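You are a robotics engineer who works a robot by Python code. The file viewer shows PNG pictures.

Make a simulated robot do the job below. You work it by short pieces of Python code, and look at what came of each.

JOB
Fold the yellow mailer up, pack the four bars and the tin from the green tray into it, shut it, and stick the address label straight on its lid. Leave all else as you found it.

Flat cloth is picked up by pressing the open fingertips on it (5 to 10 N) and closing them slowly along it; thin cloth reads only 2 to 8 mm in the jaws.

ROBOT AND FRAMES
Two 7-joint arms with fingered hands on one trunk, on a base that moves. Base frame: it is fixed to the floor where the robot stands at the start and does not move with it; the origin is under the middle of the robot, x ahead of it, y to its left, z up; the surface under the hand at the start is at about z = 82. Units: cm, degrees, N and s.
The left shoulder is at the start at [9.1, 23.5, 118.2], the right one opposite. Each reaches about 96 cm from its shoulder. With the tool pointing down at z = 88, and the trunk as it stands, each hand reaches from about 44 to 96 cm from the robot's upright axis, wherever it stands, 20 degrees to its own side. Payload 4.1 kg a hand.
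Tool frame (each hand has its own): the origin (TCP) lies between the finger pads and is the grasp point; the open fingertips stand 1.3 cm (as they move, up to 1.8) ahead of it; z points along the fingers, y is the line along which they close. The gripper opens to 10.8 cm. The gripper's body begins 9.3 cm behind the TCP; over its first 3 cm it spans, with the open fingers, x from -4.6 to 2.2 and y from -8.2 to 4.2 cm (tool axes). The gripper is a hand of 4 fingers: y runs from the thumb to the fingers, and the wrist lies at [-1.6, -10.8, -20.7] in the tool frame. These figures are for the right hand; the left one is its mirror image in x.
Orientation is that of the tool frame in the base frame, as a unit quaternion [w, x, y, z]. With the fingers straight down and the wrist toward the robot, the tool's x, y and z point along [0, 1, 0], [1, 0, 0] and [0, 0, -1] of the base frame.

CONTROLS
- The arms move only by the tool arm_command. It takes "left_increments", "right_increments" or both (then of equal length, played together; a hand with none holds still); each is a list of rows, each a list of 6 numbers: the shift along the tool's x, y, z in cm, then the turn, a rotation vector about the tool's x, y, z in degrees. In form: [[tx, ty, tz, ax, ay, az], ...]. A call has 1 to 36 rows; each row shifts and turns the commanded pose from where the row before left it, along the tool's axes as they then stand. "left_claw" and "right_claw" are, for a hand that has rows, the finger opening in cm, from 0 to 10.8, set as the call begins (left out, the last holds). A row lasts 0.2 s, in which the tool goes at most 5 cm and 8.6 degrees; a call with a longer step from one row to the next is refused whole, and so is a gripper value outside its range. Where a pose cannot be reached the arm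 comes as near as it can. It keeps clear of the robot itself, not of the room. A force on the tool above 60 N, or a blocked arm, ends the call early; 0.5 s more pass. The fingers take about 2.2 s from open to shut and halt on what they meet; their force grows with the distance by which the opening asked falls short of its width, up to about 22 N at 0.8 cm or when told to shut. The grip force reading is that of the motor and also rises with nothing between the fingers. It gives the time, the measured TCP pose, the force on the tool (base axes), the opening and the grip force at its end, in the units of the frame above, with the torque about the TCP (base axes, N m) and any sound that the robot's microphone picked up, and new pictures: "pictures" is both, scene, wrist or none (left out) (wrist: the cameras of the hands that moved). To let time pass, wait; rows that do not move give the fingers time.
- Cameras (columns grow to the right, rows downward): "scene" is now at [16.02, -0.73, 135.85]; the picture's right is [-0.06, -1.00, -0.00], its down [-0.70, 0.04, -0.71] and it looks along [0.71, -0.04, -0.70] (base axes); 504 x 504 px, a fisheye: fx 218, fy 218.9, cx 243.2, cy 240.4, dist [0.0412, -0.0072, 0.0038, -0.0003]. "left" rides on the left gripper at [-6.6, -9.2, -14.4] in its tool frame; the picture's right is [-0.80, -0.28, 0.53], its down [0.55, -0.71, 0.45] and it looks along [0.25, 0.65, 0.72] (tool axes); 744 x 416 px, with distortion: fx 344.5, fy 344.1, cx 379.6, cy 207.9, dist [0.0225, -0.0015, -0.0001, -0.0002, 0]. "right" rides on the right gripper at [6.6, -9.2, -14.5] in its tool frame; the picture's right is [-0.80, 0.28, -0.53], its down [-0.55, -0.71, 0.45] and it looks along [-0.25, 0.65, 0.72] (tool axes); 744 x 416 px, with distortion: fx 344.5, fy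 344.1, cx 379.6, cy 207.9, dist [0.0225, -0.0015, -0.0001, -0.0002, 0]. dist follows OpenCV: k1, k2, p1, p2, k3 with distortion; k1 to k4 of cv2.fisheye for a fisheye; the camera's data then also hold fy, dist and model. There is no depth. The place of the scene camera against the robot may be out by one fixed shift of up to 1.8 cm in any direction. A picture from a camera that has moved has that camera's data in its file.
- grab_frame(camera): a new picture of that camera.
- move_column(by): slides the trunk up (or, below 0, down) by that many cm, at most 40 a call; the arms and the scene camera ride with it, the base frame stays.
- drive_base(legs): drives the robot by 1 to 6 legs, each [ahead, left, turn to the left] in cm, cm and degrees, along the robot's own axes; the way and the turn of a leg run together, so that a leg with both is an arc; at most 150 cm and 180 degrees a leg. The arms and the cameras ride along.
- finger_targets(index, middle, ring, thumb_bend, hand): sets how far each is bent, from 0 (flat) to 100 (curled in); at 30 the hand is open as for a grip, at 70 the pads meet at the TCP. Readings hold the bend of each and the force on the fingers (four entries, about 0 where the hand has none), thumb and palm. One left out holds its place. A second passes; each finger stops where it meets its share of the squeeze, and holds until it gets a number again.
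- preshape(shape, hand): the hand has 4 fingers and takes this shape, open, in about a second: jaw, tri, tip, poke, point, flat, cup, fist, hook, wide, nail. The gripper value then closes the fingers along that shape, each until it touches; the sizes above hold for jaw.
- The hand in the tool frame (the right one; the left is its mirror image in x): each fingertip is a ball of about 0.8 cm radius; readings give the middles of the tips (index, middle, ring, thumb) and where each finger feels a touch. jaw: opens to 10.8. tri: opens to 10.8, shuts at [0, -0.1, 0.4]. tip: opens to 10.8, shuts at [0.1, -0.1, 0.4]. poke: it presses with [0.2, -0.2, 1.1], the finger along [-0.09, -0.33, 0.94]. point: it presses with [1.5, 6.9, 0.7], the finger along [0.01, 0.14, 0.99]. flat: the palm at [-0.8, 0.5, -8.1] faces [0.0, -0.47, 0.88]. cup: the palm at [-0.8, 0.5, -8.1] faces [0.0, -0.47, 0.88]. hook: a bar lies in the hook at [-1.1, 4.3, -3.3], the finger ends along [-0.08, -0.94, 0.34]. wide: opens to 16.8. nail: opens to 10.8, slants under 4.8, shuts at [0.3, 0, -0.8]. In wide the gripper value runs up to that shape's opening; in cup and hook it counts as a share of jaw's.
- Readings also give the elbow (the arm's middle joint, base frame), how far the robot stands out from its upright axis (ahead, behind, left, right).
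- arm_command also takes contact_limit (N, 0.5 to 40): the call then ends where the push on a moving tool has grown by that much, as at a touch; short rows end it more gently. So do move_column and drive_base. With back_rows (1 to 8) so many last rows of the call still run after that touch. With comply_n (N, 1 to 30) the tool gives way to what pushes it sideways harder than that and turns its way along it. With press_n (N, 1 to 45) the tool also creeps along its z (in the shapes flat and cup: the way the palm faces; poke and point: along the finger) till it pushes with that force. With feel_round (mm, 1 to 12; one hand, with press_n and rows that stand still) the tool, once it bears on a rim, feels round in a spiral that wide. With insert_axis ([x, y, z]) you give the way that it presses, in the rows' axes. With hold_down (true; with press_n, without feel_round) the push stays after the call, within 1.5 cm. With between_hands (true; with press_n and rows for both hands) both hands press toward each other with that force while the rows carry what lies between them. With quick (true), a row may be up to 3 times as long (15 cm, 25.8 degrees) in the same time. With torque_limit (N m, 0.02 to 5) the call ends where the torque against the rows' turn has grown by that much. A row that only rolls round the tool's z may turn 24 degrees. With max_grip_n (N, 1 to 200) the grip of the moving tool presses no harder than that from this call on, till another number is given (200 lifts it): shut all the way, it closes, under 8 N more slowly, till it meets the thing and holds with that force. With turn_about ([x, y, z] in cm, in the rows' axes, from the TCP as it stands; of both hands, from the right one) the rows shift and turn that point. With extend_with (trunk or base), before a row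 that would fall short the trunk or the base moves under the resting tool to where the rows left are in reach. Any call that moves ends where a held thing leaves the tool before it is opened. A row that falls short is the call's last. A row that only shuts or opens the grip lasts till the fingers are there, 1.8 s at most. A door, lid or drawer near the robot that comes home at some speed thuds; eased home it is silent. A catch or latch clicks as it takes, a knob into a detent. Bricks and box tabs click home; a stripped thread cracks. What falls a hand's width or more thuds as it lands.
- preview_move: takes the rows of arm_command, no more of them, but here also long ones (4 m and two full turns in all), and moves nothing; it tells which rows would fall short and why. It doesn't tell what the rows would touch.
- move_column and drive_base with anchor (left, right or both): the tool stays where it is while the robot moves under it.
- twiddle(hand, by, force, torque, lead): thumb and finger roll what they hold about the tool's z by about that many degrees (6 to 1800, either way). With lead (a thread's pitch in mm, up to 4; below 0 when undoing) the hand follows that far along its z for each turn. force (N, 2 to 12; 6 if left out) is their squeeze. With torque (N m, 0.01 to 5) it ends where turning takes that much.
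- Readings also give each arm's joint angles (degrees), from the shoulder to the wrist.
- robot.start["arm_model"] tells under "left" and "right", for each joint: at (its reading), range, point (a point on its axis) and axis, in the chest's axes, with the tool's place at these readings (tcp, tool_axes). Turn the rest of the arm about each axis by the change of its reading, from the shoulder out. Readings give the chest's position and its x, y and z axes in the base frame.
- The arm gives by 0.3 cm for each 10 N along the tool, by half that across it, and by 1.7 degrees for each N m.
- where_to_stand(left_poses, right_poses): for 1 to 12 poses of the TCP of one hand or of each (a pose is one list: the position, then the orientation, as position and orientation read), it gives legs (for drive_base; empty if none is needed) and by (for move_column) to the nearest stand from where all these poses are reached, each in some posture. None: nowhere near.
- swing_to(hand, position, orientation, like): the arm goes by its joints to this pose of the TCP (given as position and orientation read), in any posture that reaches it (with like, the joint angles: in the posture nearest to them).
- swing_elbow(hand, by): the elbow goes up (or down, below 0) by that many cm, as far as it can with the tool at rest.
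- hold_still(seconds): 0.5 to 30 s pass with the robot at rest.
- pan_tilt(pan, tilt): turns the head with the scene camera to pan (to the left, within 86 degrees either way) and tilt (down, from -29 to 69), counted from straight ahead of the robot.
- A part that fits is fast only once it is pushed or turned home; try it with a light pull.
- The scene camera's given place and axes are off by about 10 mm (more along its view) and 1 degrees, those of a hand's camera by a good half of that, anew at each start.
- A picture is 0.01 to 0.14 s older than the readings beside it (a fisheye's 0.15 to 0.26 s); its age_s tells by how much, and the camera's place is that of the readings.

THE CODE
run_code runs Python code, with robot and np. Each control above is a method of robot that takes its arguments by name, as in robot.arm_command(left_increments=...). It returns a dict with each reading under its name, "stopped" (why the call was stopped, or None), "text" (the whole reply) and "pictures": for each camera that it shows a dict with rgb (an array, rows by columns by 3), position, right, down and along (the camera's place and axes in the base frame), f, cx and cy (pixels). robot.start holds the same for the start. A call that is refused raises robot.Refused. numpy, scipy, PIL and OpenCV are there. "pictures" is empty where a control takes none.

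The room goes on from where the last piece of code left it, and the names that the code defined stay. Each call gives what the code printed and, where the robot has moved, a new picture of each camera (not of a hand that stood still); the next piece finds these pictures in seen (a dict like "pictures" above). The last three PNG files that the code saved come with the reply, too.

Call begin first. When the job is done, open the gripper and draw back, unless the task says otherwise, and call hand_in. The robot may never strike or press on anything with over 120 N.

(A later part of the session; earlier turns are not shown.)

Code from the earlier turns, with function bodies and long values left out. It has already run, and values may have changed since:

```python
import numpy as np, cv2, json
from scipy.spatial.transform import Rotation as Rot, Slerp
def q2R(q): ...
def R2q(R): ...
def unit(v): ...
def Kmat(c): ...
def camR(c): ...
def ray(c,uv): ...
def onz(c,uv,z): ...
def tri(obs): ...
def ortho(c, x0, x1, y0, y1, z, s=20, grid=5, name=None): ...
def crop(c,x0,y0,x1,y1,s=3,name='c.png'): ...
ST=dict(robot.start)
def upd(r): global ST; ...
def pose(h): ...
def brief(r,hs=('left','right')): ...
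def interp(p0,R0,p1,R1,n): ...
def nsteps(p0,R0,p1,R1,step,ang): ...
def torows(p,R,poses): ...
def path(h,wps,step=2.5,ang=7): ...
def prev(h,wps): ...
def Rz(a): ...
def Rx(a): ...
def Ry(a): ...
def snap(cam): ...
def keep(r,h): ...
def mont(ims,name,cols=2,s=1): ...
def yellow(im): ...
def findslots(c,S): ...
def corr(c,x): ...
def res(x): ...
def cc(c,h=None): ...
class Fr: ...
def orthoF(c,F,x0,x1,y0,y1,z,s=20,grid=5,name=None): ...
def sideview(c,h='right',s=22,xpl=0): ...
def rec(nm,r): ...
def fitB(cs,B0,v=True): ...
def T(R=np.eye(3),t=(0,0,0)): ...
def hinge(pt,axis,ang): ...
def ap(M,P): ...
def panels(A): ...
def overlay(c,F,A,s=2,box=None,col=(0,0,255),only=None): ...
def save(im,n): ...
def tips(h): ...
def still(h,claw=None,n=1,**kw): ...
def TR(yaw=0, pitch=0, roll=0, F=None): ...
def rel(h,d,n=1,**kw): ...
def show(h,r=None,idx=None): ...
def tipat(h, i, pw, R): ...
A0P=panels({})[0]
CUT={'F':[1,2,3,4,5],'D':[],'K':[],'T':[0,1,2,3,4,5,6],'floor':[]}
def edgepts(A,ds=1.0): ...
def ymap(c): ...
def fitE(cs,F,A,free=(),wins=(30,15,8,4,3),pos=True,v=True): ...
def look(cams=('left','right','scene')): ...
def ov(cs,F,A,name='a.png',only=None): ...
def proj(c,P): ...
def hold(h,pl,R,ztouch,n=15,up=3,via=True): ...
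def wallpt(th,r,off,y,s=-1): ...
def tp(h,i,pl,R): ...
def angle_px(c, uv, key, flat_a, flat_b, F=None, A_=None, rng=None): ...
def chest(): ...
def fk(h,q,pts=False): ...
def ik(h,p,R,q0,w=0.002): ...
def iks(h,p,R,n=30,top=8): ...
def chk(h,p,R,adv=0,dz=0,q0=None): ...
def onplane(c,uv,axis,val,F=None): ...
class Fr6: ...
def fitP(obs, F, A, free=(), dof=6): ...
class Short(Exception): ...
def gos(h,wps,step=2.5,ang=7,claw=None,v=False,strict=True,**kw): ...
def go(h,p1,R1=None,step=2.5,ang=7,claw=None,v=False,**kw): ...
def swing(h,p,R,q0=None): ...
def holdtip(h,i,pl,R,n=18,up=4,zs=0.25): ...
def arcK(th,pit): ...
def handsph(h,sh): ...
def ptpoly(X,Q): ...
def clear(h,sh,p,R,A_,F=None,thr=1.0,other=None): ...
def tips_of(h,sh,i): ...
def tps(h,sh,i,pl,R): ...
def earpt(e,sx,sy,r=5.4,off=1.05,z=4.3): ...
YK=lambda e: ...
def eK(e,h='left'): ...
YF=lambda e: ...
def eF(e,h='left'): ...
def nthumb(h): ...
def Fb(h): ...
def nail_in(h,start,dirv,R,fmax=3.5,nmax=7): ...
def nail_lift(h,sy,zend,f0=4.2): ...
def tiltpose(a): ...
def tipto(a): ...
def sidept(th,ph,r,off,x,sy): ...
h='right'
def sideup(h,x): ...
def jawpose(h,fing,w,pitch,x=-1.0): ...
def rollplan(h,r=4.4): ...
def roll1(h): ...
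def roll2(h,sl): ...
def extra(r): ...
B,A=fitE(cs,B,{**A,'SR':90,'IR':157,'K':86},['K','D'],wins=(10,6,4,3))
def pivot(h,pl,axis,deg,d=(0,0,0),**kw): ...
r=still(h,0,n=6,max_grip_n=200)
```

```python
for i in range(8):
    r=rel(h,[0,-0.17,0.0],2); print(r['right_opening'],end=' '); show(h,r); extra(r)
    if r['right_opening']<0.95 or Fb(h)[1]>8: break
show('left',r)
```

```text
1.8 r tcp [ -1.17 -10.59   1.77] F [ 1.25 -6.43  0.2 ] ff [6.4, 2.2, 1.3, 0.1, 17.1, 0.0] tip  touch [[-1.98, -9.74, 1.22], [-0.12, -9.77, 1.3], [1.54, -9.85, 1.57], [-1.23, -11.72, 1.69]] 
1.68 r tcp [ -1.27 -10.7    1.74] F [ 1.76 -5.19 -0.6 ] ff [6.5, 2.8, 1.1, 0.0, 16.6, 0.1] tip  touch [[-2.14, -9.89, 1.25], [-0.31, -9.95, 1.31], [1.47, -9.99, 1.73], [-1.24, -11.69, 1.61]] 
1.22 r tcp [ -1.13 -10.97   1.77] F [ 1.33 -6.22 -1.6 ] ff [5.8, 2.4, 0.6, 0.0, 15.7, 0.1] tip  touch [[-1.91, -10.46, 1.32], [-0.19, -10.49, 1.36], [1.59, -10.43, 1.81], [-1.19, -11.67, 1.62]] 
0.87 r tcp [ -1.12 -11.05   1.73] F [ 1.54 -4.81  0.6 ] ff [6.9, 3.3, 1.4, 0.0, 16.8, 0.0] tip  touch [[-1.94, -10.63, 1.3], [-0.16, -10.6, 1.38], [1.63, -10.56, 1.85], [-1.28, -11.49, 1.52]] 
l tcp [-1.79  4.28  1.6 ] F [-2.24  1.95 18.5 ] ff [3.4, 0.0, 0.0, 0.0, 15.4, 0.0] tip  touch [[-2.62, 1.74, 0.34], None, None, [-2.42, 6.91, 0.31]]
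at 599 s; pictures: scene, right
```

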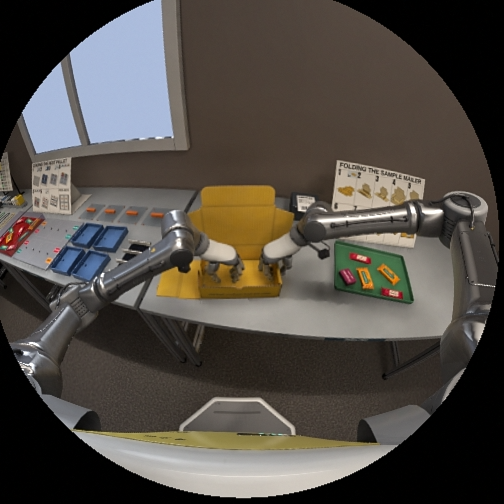

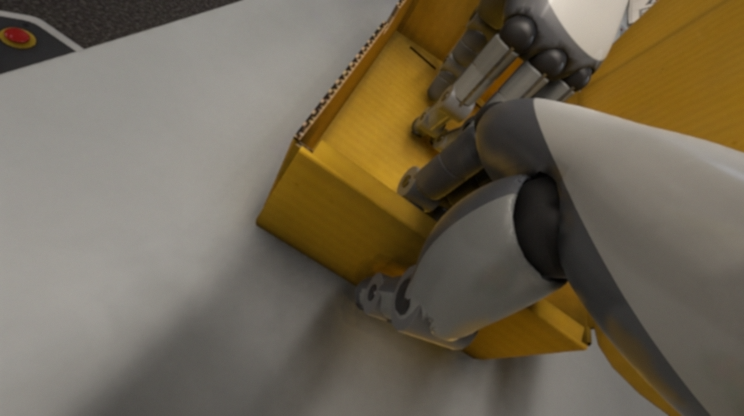

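```python
for i in range(4):
    r=rel(h,[0,-0.15,0.0],2); print(r['right_opening'],end=' '); show(h,r); extra(r)
    if Fb(h)[1]>2: break
cs=look(); crop(cs[0],260,0,480,180,6,'a.png')
```

```text
0.78 r tcp [ -1.13 -11.08   1.75] F [ 0.58 -2.57 -0.4 ] ff [7.1, 4.7, 1.6, 0.0, 15.9, 0.0] tip  touch [[-1.96, -10.73, 1.29], [-0.08, -10.71, 1.39], [1.61, -10.69, 1.77], [-1.22, -11.58, 1.55]] 
0.79 r tcp [ -1.12 -11.15   1.89] F [ 0.16  0.61 -2.4 ] ff [7.7, 5.5, 2.2, 0.1, 15.6, 0.0] tip  touch [[-2.03, -10.7, 1.42], [-0.21, -10.63, 1.58], [1.54, -10.76, 1.95], [-1.26, -11.65, 1.68]] 
0.75 r tcp [ -1.13 -11.18   1.95] F [-0.51  3.07 -3.  ] ff [8.3, 6.6, 3.1, 0.1, 15.3, 0.0] tip  touch [[-2.03, -10.67, 1.5], [-0.25, -10.67, 1.61], [1.52, -10.67, 1.95], [-1.2, -11.57, 1.72]]
at 602 s; pictures: scene, a.png
```

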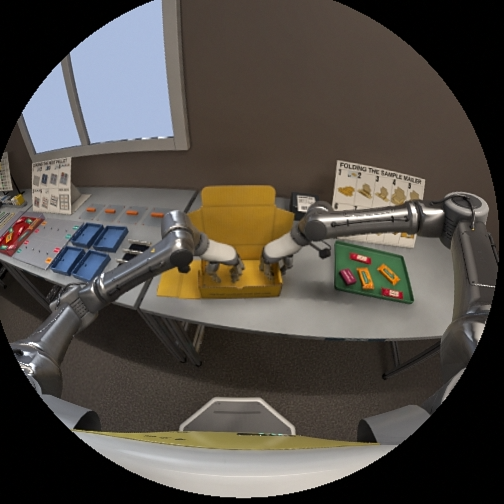

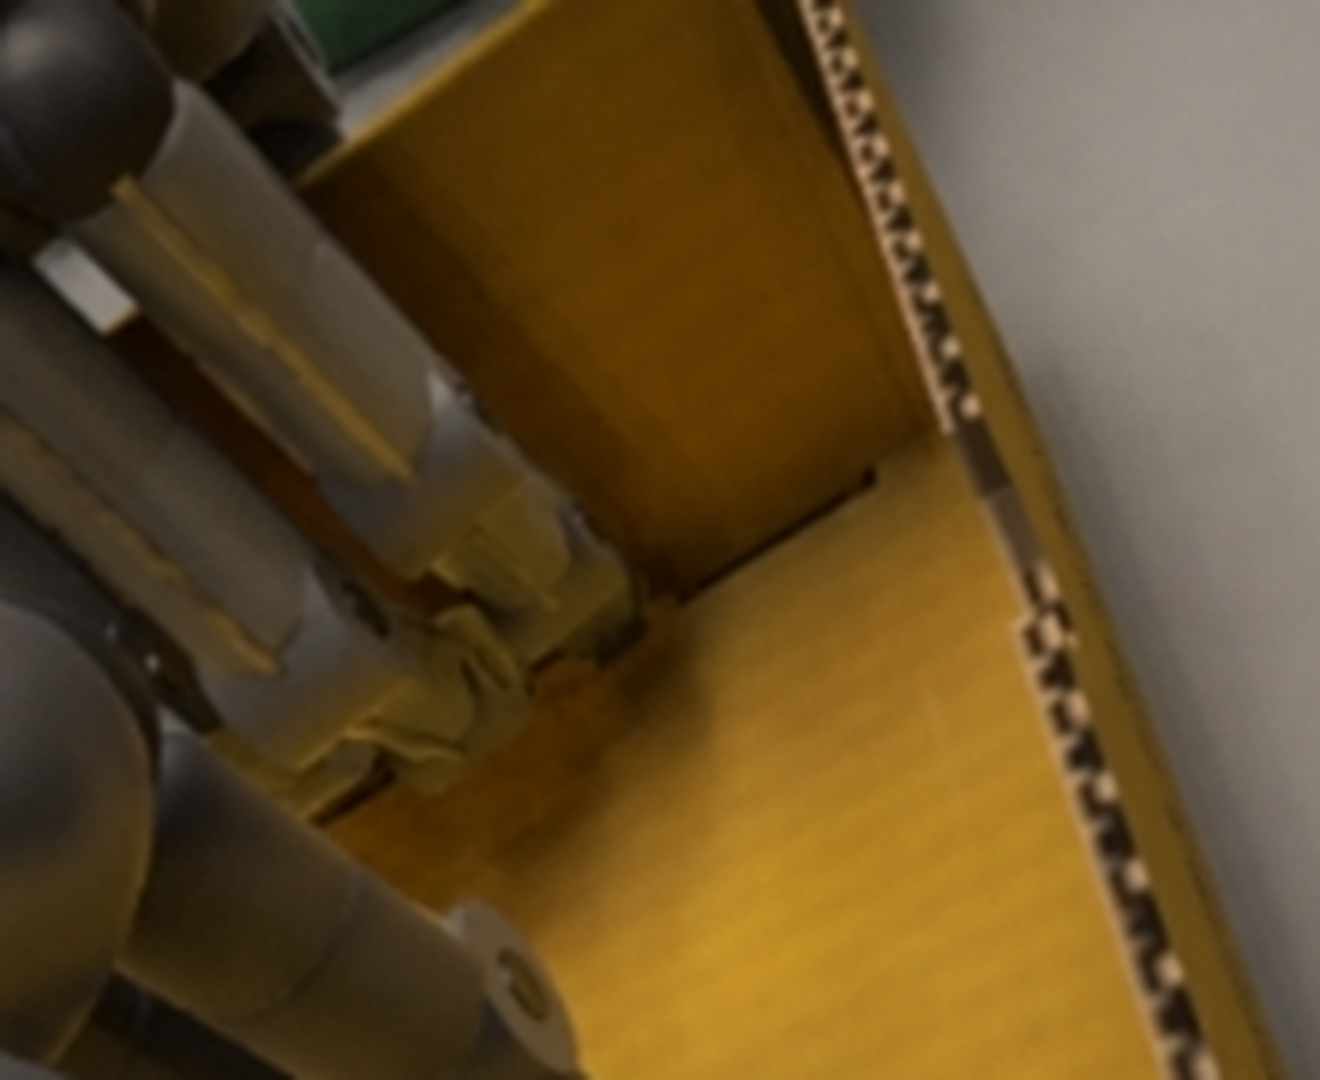

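```python
r=rel(h,[0,0.1,-0.15],2); extra(r)
for w in(1.3,2.2,3.5):
    r=still(h,w,n=3); print(r['right_opening'],end=' '); show(h,r); extra(r)
r=go(h,pose(h)[0]+[0,0,9],step=1); extra(r)
r=go(h,B.w([-1,-14,14]),TR(70,0))
cs=look(); A.update(SR=90,IR=180); B,A=fitE(cs,B,A,['K','D'],wins=(10,6,4,3)); crop(cs[0],260,0,480,180,5,'a.png')
```

```text
1.24 r tcp [ -1.08 -11.28   1.96] F [-0.41  0.17  0.1 ] ff [0.0, 0.2, 0.1, 0.0, 0.1, 0.0] tip  touch None 
   >> heard: click, click
   >> heard: click, click
2.11 r tcp [ -1.08 -11.28   1.96] F [0.26 0.52 0.7 ] ff [0.1, 0.0, 0.0, 0.0, 0.0, 0.0] tip  touch None 
   >> heard: click, click
   >> heard: click, click
3.27 r tcp [ -1.08 -11.28   1.95] F [ 0.11 -0.09 -0.2 ] ff [0.0, 0.1, 0.0, 0.0, 0.0, 0.1] tip  touch None 
Fr(62.70,6.73,82.00,-4.17) {'K': np.float64(89.2), 'D': np.float64(-6.3)} n [9, 68, 92] med 0.7
at 612 s; pictures: scene, right, a.png
```

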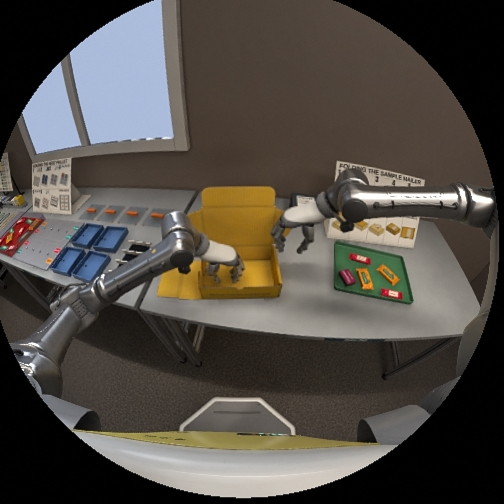

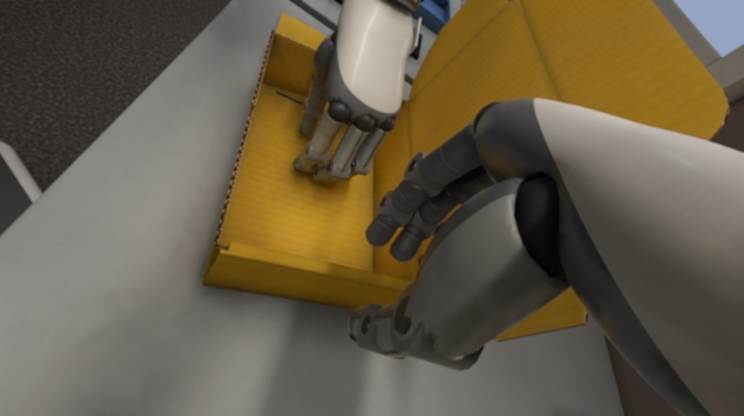

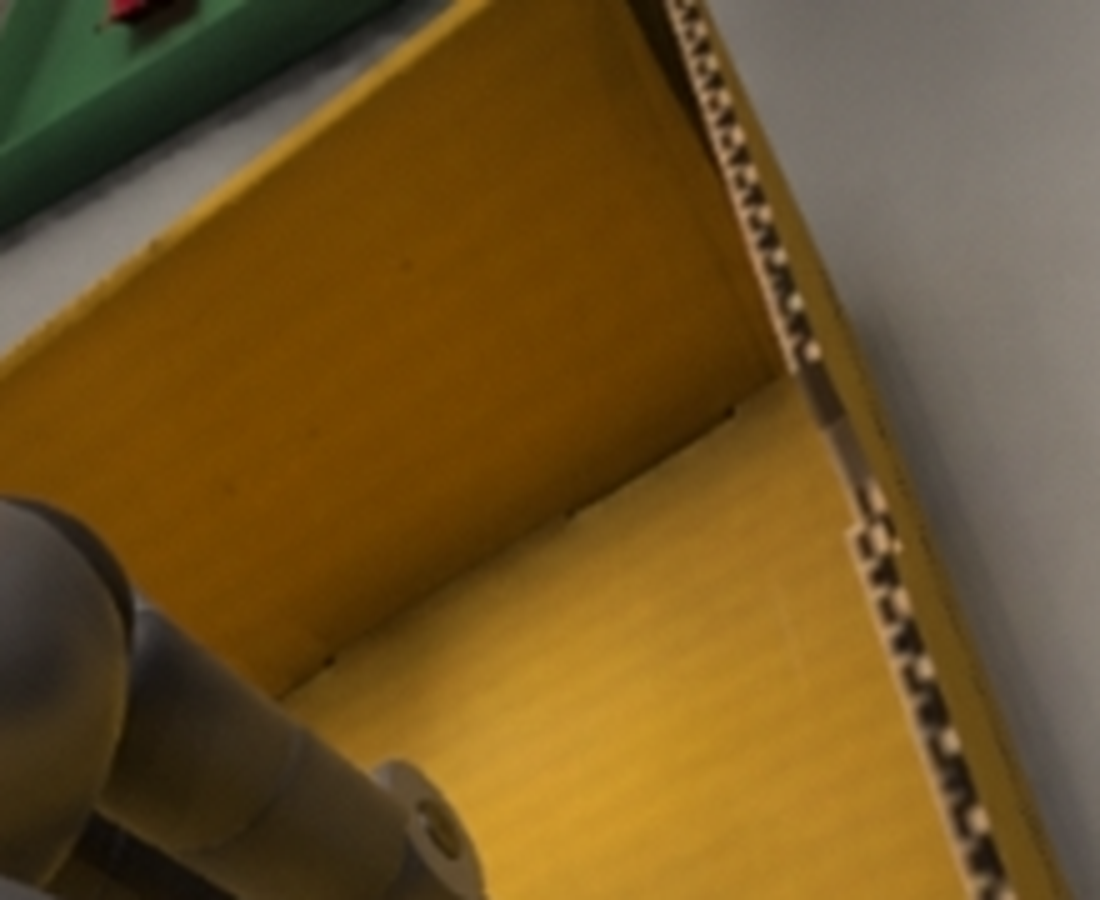

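```python
r=go(h,B.w([-6,-19,10]),TR(15,5))
cs=look(); B,A=fitE(cs,B,A,['K','D'],wins=(10,6,4,3))
save(overlay(cs[1],B,A,s=3,box=(0,0,500,416),only=['floor','SR','IR','F','K','D']),'a.png')
```

```text
Fr(62.78,6.31,82.00,-5.85) {'K': np.float64(84.9), 'D': np.float64(-6.7)} n [13, 29, 84] med 0.49
at 614 s; pictures: scene, right, a.png
```

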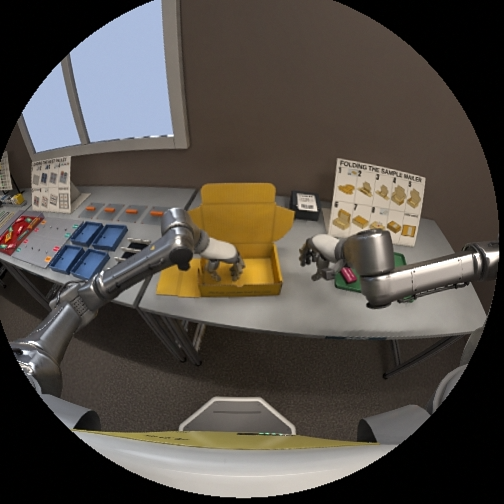

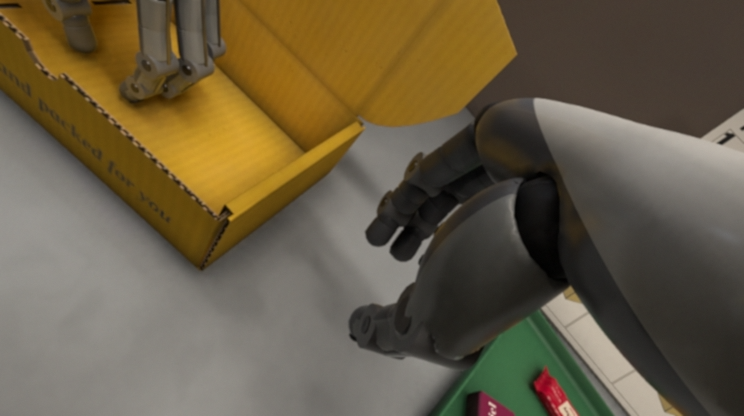

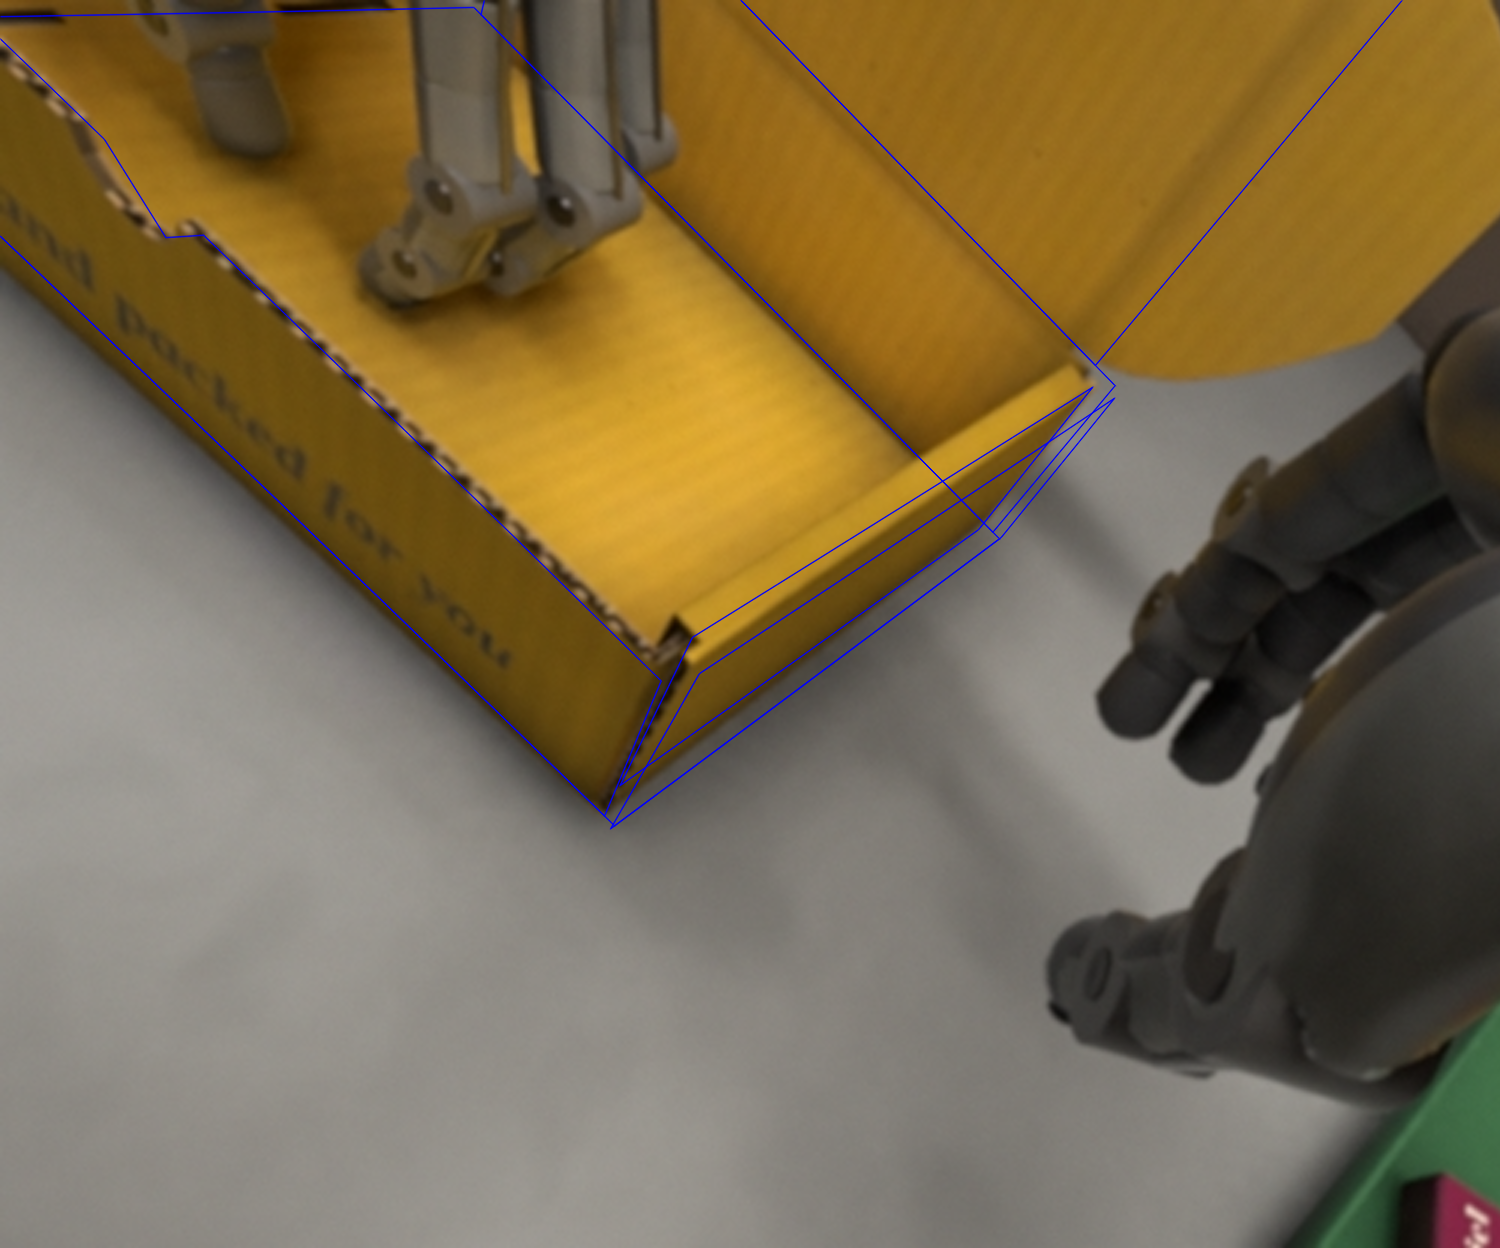

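```python
def edgepts(A,ds=1.0):
    P=panels(A)[0]; pts=[];tan=[];inn=[]
    def add(a,b,L,ctr):
        a=np.array(a,float);b=np.array(b,float);n=int(L/ds)
        for j in range(n): pts.append(a+(b-a)*(j+.5)/n);tan.append(unit(b-a));inn.append(ctr)
    for k,idx in CUT.items():
        if k[0]=='e' or (k[0] in'SI' and k[1] in DONE) or k in SKIP: continue
        Q=P[k];Q0=A0P[k];ctr=Q.mean(0)
        for i in idx: add(Q[i],Q[(i+1)%len(Q)],np.linalg.norm(Q0[i]-Q0[(i+1)%len(Q)]),ctr)
    c0=np.array([0,0,3.5])
    for rep in range(2):
        add((-7.6,-11.3,.1),(-7.6,11.3,.1),22,c0); add((7.6,-11.3,.1),(7.6,11.3,.1),22,c0)
        for n in DONE:
            s=1 if n=='L' else -1
            add((-7.5,s*11.7,.1),(7.5,s*11.7,.1),15,c0); add((-7.5,s*11.75,7.15),(7.5,s*11.75,7.15),15,c0)
            add((-7.6,s*11.7,.3),(-7.6,s*11.7,7),7,c0); add((7.6,s*11.7,.3),(7.6,s*11.7,7),7,c0)
    return np.array(pts),np.array(tan),np.array(inn)
DONE='R';SKIP=set()
B=Fr(62.7,6.75,82,-4.1)
r=go('left',pose('left')[0]+[0,0,1],step=0.25)
r=go('left',pose('left')[0]+[0,0,12])
r=go('left',B.w([-3,24,12]),TR(-80,10))
nthumb('left')
r=go('right',B.w([-1,-4,18]),TR(80,0),claw=5)
cs=look(); B,A=fitE(cs,B,A,['K','D'],wins=(10,6,4,3)); ov(cs,B,A)
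```

```text
[[-0.52, -1.56, -4.91], [0.97, -0.37, -5.03], [2.7, -0.69, -5.93], [0.09, -2.58, -0.96]]
Fr(62.55,7.07,82.00,-4.38) {'K': np.float64(87.2), 'D': np.float64(-1.5)} n [153, 91, 185] med 0.61
at 628 s; pictures: scene, right, left, a.png
```

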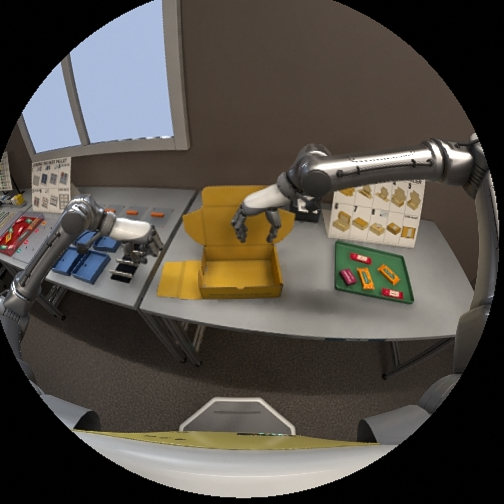

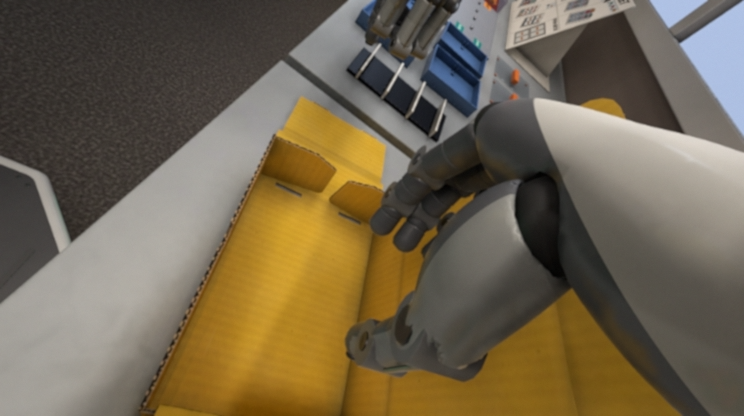

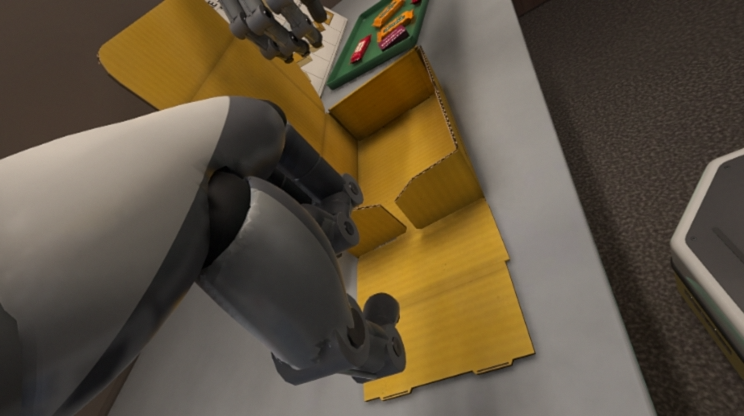

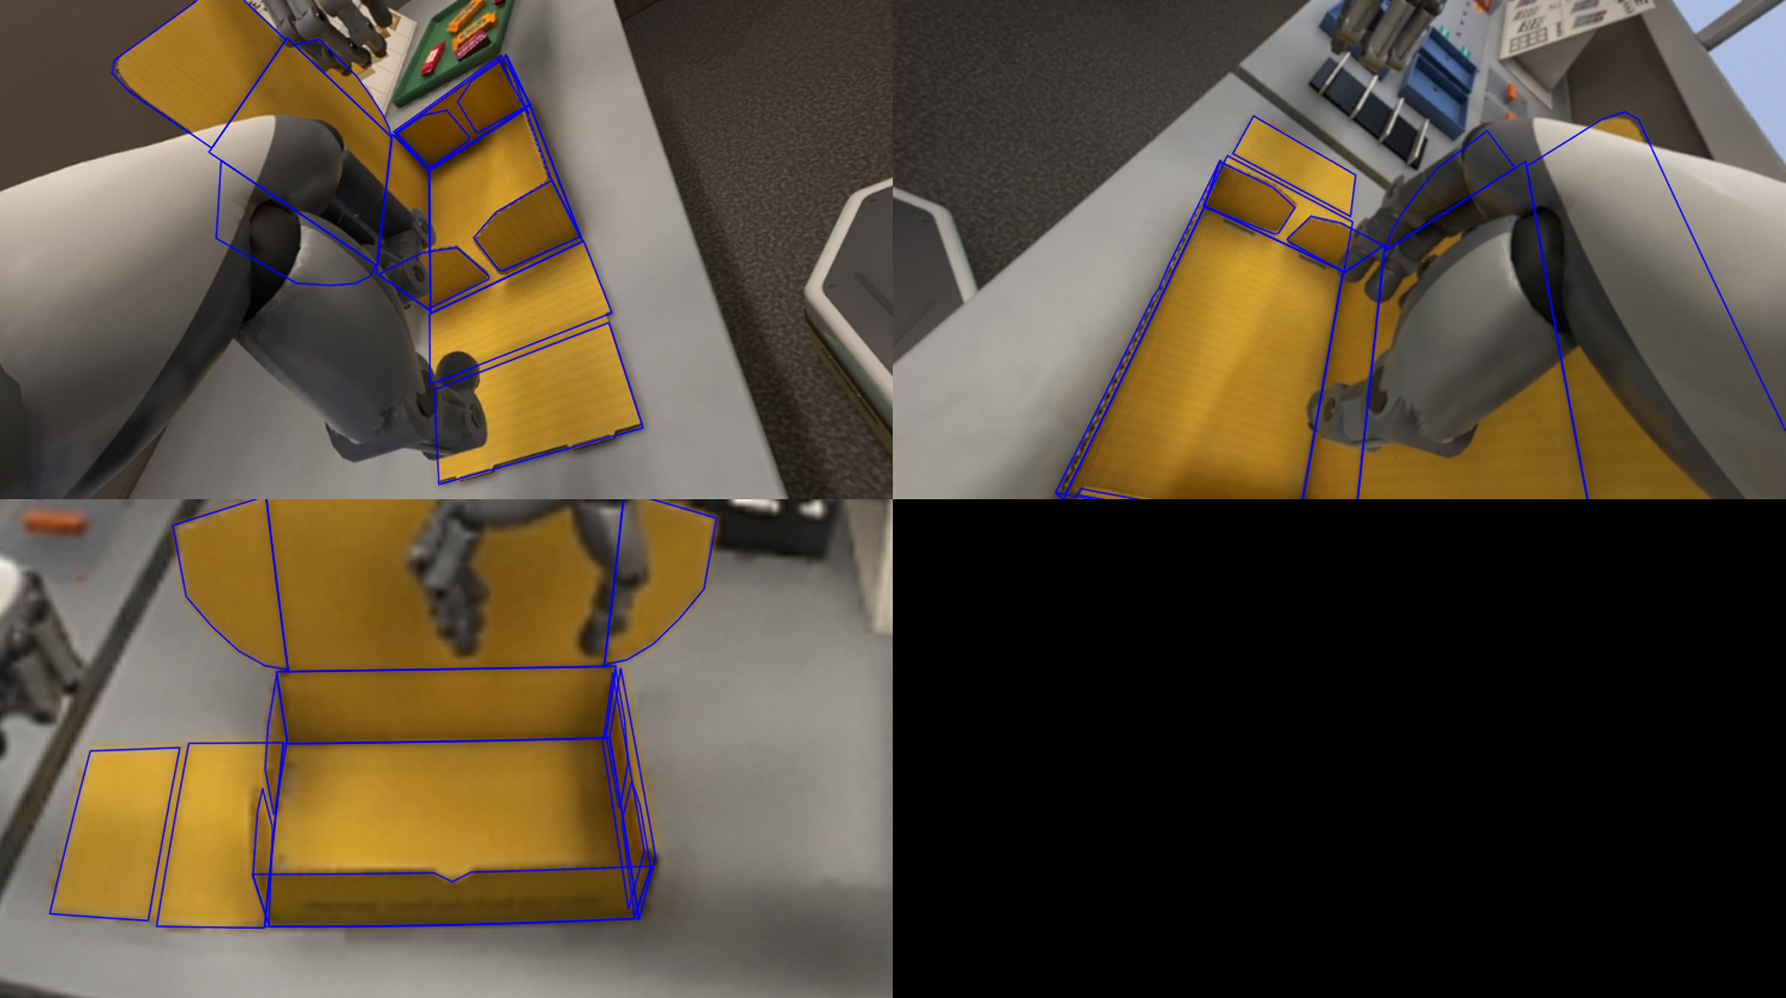

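```python
h='left'
r=gos(h,[tp(h,3,[-4,28.5,6.5],TR(-90,25,-5))]); print(ST['left_joint angles'])
def tiptoR(a):
    p=ap(hinge((7.6,0,0),(0,1,0),a),[8.2,-1,17.6])-[3.6,0,-0.4]; return (B.w(p),TR(80,0))
r=gos('right',[(B.w([2.5,-1,18]),TR(80,0))])
r=gos('right',[tiptoR(a) for a in(0,6,12,18,24)],step=0.6); show('right',r)
cs=look(); mont([cs[0],cs[1]],'a.png')
```

```text
[20.5, 53.9, -9.7, 109.8, 115.5, -78.2, -52.9]
r tcp [11.69 -0.79 16.36] F [-1.33  0.4  -0.4 ] ff [0.0, 0.0, 0.1, 0.0, 0.0, 0.0] tip  touch None
at 635 s; pictures: scene, right, left, a.png
```

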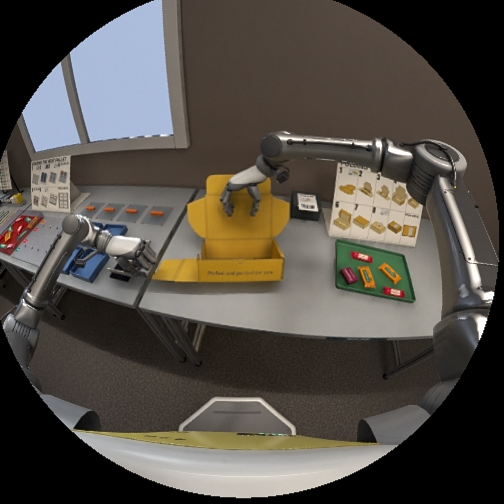

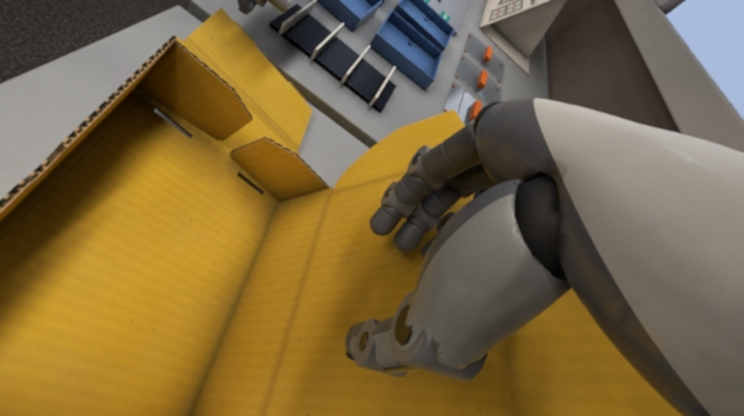

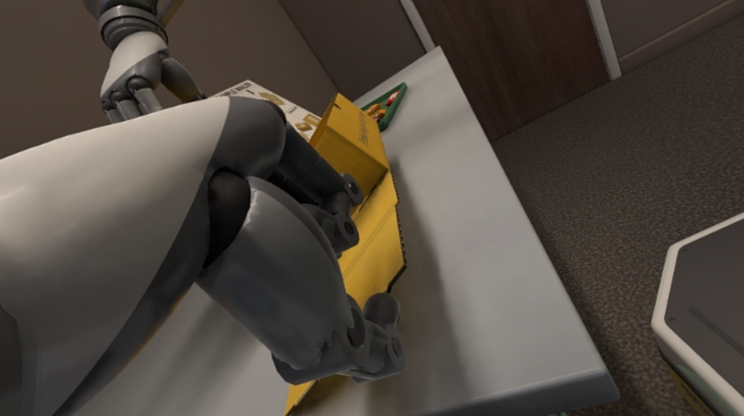

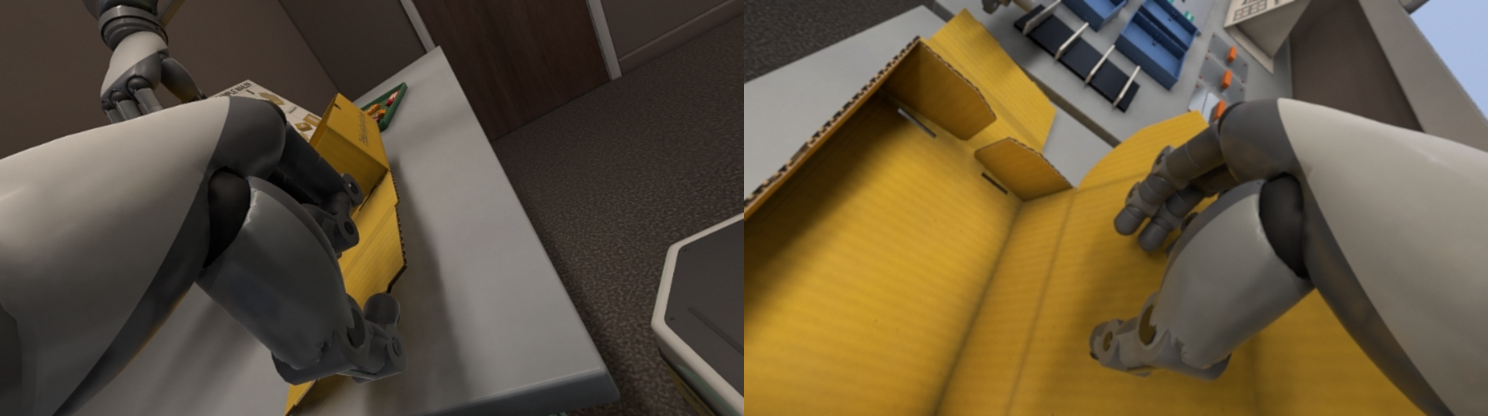

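```python
Pa,e=tri([(cs[0],(404.5,264)),(cs[1],(221,9))]); Pa=B.l(Pa); print(Pa,e)
Pb=onplane(cs[1],[(311,111)],1,Pa[1])[0]; print(Pb)
ze=Pa[2]+(0.55-Pa[2])*(-3.5-Pa[0])/(6.9-Pa[0]); ye=Pa[1]; print(ze)
if abs(ye-25.6)<1.2 and 3<ze<5.5:
    R=TR(-90,25,-5); z0=ze-1.65
    r=gos(h,[tp(h,3,p,R) for p in([-3.5,ye+1.9,z0+2.6],[-3.5,ye+1.7,z0+0.5],[-3.5,ye+1.0,z0],[-3.5,ye-1.9,z0])],step=0.5); show(h,r,3)
    r=gos('right',[tiptoR(a) for a in(18,12,6,0)]+[(B.w([0,-3,16]),TR(80,0))],step=0.8); show(h,r,3)
```

```text
[-5.39 25.58  6.34] [array([-2.3,  1.8]), array([-1.7, -0.8])]
[ 7.   25.58  0.7 ]
5.449894972899777
l tcp [-3.7  20.88  4.01] F [ 0.71 -0.15 -0.1 ] ff [0.1, 0.1, 0.0, 0.0, 0.3, 0.0] tip [-3.52 23.62  3.77] touch None 
l tcp [-3.7  20.85  4.  ] F [-0.84  0.44  0.8 ] ff [0.0, 0.0, 0.1, 0.0, 0.4, 0.0] tip [-3.53 23.59  3.76] touch None
at 643 s; pictures: scene, right, left
```

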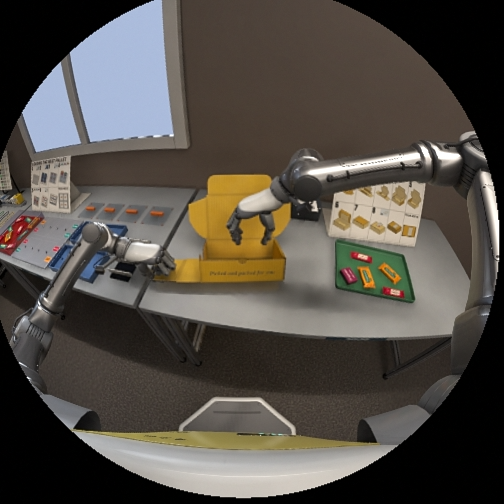

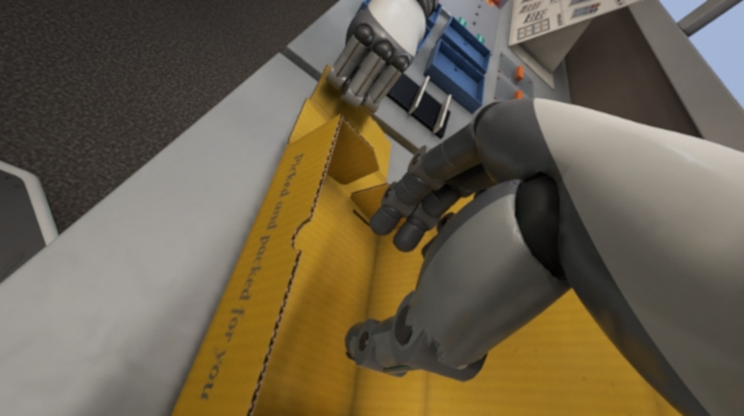

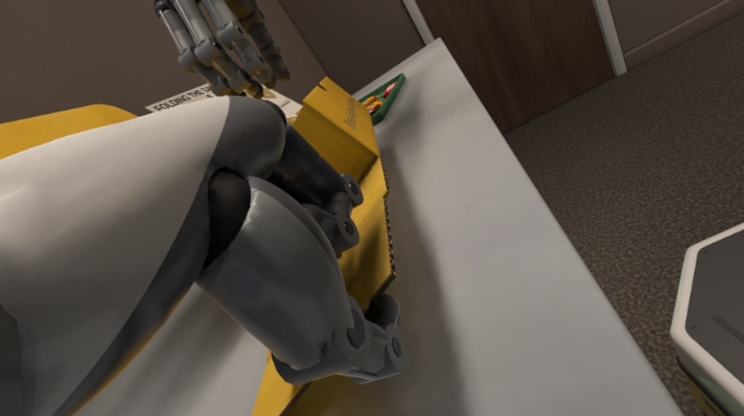

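```python
r=gos(h,[tp(h,3,[-3.5,23.3,1.7],TR(-90,25,-5))],step=0.3); show(h,r,3)
R=TR(80,0)
r=go('right',B.w([-0.5,-4.3,7]),R,claw=3,step=1,contact_limit=5)
r=go('right',B.w([-0.5,-4.3,0.8]),R,step=0.25,contact_limit=5); show('right',r)
r=still('right',n=4,press_n=18,hold_down=True); show('right',r); show('left',r,3)
cs=look(); B,A=fitE(cs,B,{**A,'SL':8,'IL':8},['K','D','SL','IL'],wins=(20,12,6,4,3)); ov(cs,B,A)
```

```text
l tcp [-3.83 20.66  1.89] F [-0.31  0.18 -0.8 ] ff [0.0, 0.0, 0.0, 0.0, 0.3, 0.1] tip [-3.65 23.4   1.67] touch None 
r tcp [-0.23 -4.36  1.55] F [-0.22  0.28  2.3 ] ff [0.0, 0.0, 0.1, 0.0, 2.1, 0.0] tip  touch [None, None, None, [-0.8, -6.91, 0.22]] stopped in row 24 (right hand): the force on the tool changed by as much as was asked; the commanded pose now lies on the row's line, as far along as the tool got
r tcp [-0.12 -4.36  1.5 ] F [-3.37 -3.17 18.2 ] ff [1.7, 0.5, 0.1, 0.0, 16.4, 0.1] tip  touch [[-1.06, -2.19, 0.28], [1.57, -2.67, 0.24], None, [-0.73, -6.91, 0.2]] 
l tcp [-3.71 20.58  2.06] F [ 0.1   0.01 -0.1 ] ff [0.0, 0.1, 0.0, 0.0, 0.4, 0.0] tip [-3.5  23.44  1.62] touch [None, None, None, [-3.57, 23.2, 2.42]] 
Fr(63.13,6.19,82.00,-5.59) {'K': np.float64(89.2), 'D': np.float64(-3.4), 'SL': np.float64(9.0), 'IL': np.float64(4.5)} n [97, 26, 162] med 0.51
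at 656 s; pictures: scene, right, left, a.png
```

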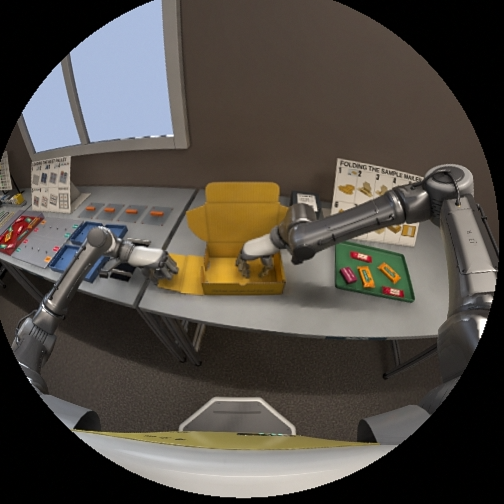

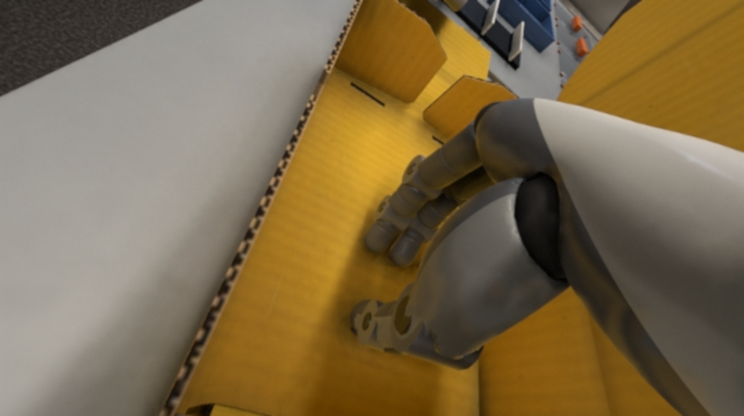

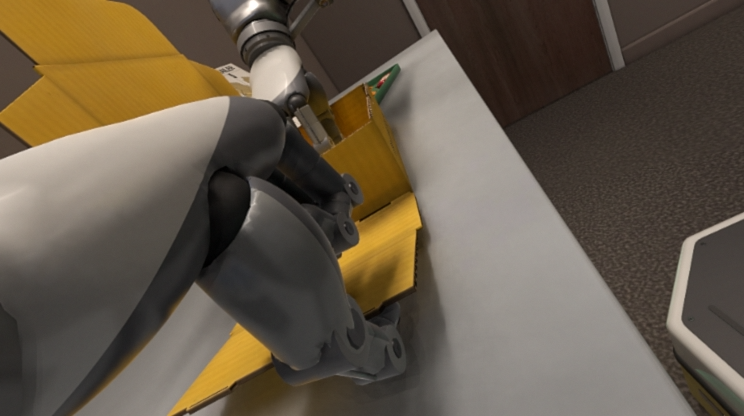

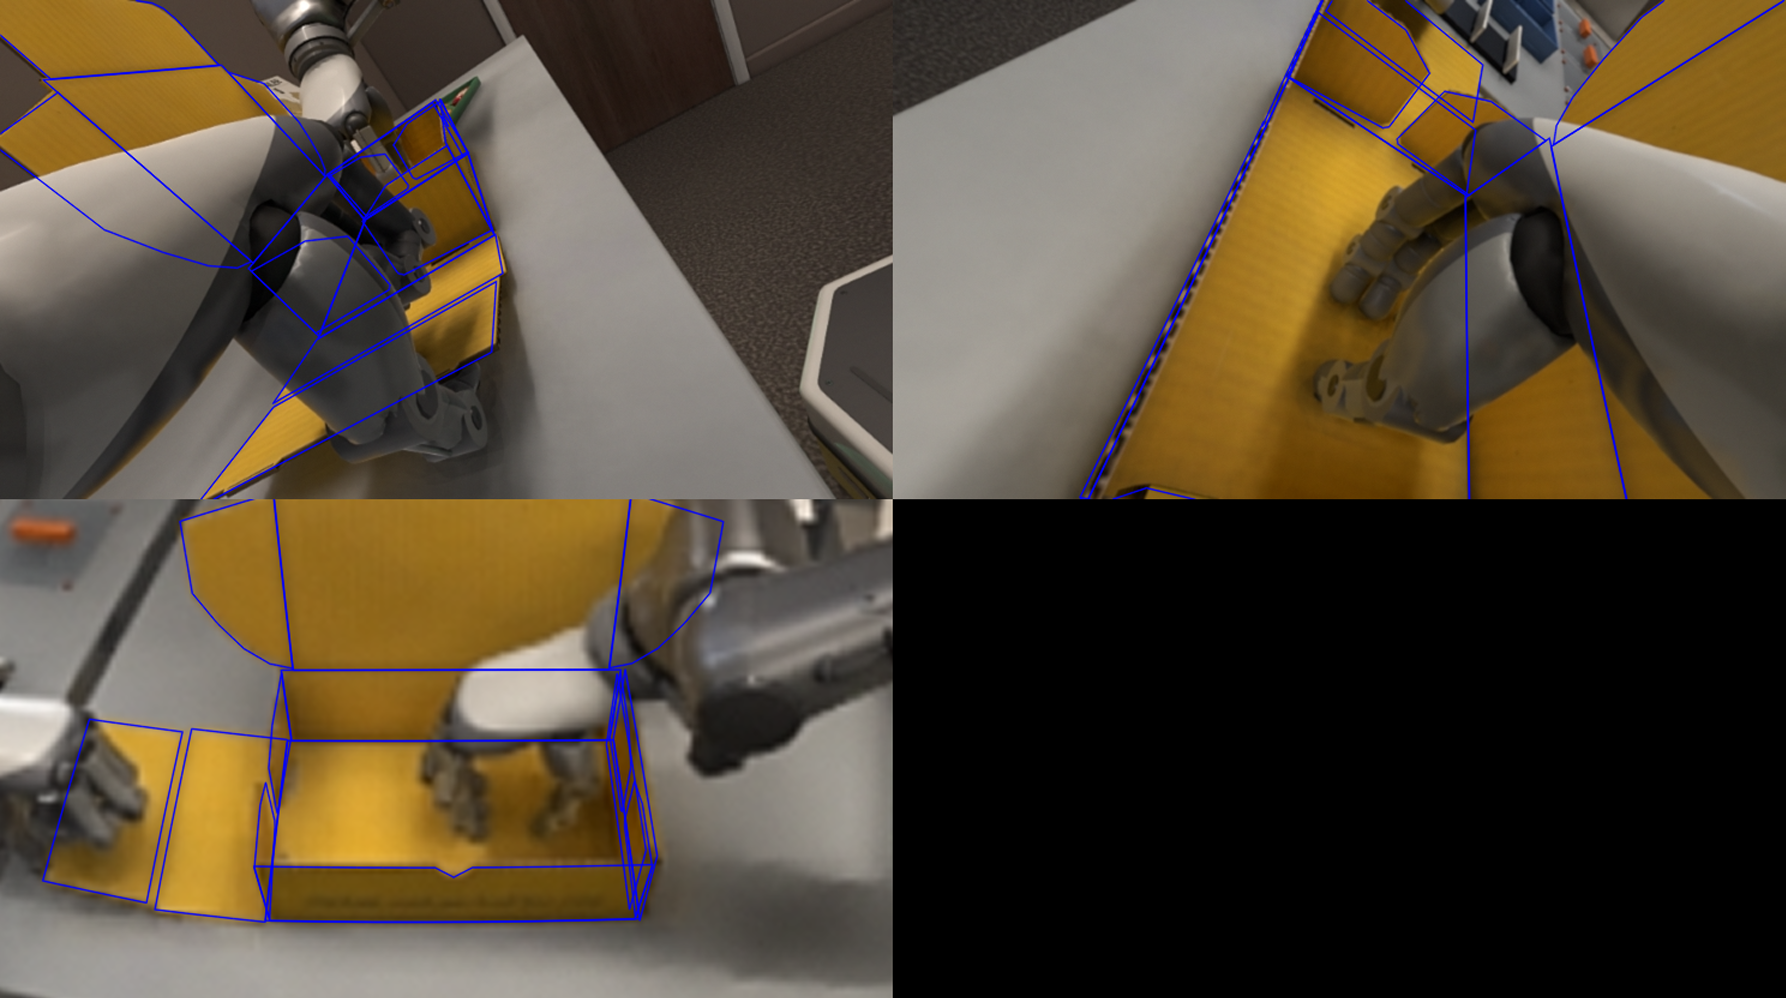

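```python
h='left'
sideup('left',-3.8)
R=TR(-90,15,-5)
for a in([40,52],[64,76],[84]):
    r=gos(h,[tp(h,3,sidept(90,p,4.2,1.0,-3.8,1),R) for p in a],step=0.6); show(h,r,3)
cs0=look()
r=gos(h,[tp(h,3,sidept(t,p,4.2,1.0,-3.8,1),R) for t,p in[(88,65),(80,45),(65,30),(48,25)]],step=1)
r=gos(h,[tp(h,3,[-3.5,25,12],R)],step=1.5)
r=gos(h,[tp(h,3,[-2,25,20],TR(-80,5))],step=2)
cs=look(); B,A=fitE(cs,B,{**A,'SL':55,'IL':35},['SL','IL'],wins=(15,8,4,3))
mont([overlay(cs0[0],B,{**A,'SL':88,'IL':84},s=1),overlay(cs[0],B,A,s=1)],'a.png',s=1.2)
```

```text
l tcp [-4.05 17.98  8.3 ] F [ 0.32  0.84 -0.8 ] ff [0.1, 0.1, 0.0, 0.0, 0.8, 0.0] tip [-3.84 20.86  8.05] touch [None, None, None, [-3.84, 20.22, 8.55]] 
l tcp [-4.07 12.23 11.64] F [ 0.09  0.11 -1.1 ] ff [0.1, 0.0, 0.0, 0.1, 0.7, 0.0] tip [-3.84 15.12 11.59] touch [None, None, None, [-3.83, 14.35, 11.68]] 
l tcp [-3.96  7.53 12.14] F [0.27 2.34 0.6 ] ff [0.0, 0.0, 0.0, 0.0, 1.6, 0.0] tip [-3.74 10.42 12.19] touch [None, None, None, [-3.35, 9.83, 11.42]] 
l tcp [-4.03  5.87 10.93] F [0.38 3.35 1.5 ] ff [0.0, 0.0, 0.0, 0.1, 2.7, 0.0] tip [-3.81  8.77 11.  ] touch [None, None, None, [-3.38, 8.03, 10.14]] 
l tcp [-3.99  4.39  9.64] F [-0.02  1.2   0.8 ] ff [0.0, 0.1, 0.0, 0.0, 1.7, 0.0] tip [-3.84  7.19  9.84] touch [None, None, None, [-3.64, 6.5, 8.84]] 
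l tcp [-3.92  4.31  8.8 ] F [ 0.51 -0.05  2.2 ] ff [0.0, 0.0, 0.1, 0.0, 1.9, 0.1] tip [-3.77  6.95  8.98] touch [None, None, None, [-4.37, 6.38, 8.16]] 
Fr(63.13,6.11,82.00,-5.24) {'SL': np.float64(53.9), 'IL': np.float64(32.4)} n [132, 22, 171] med 0.54
at 674 s; pictures: scene, left, a.png
```

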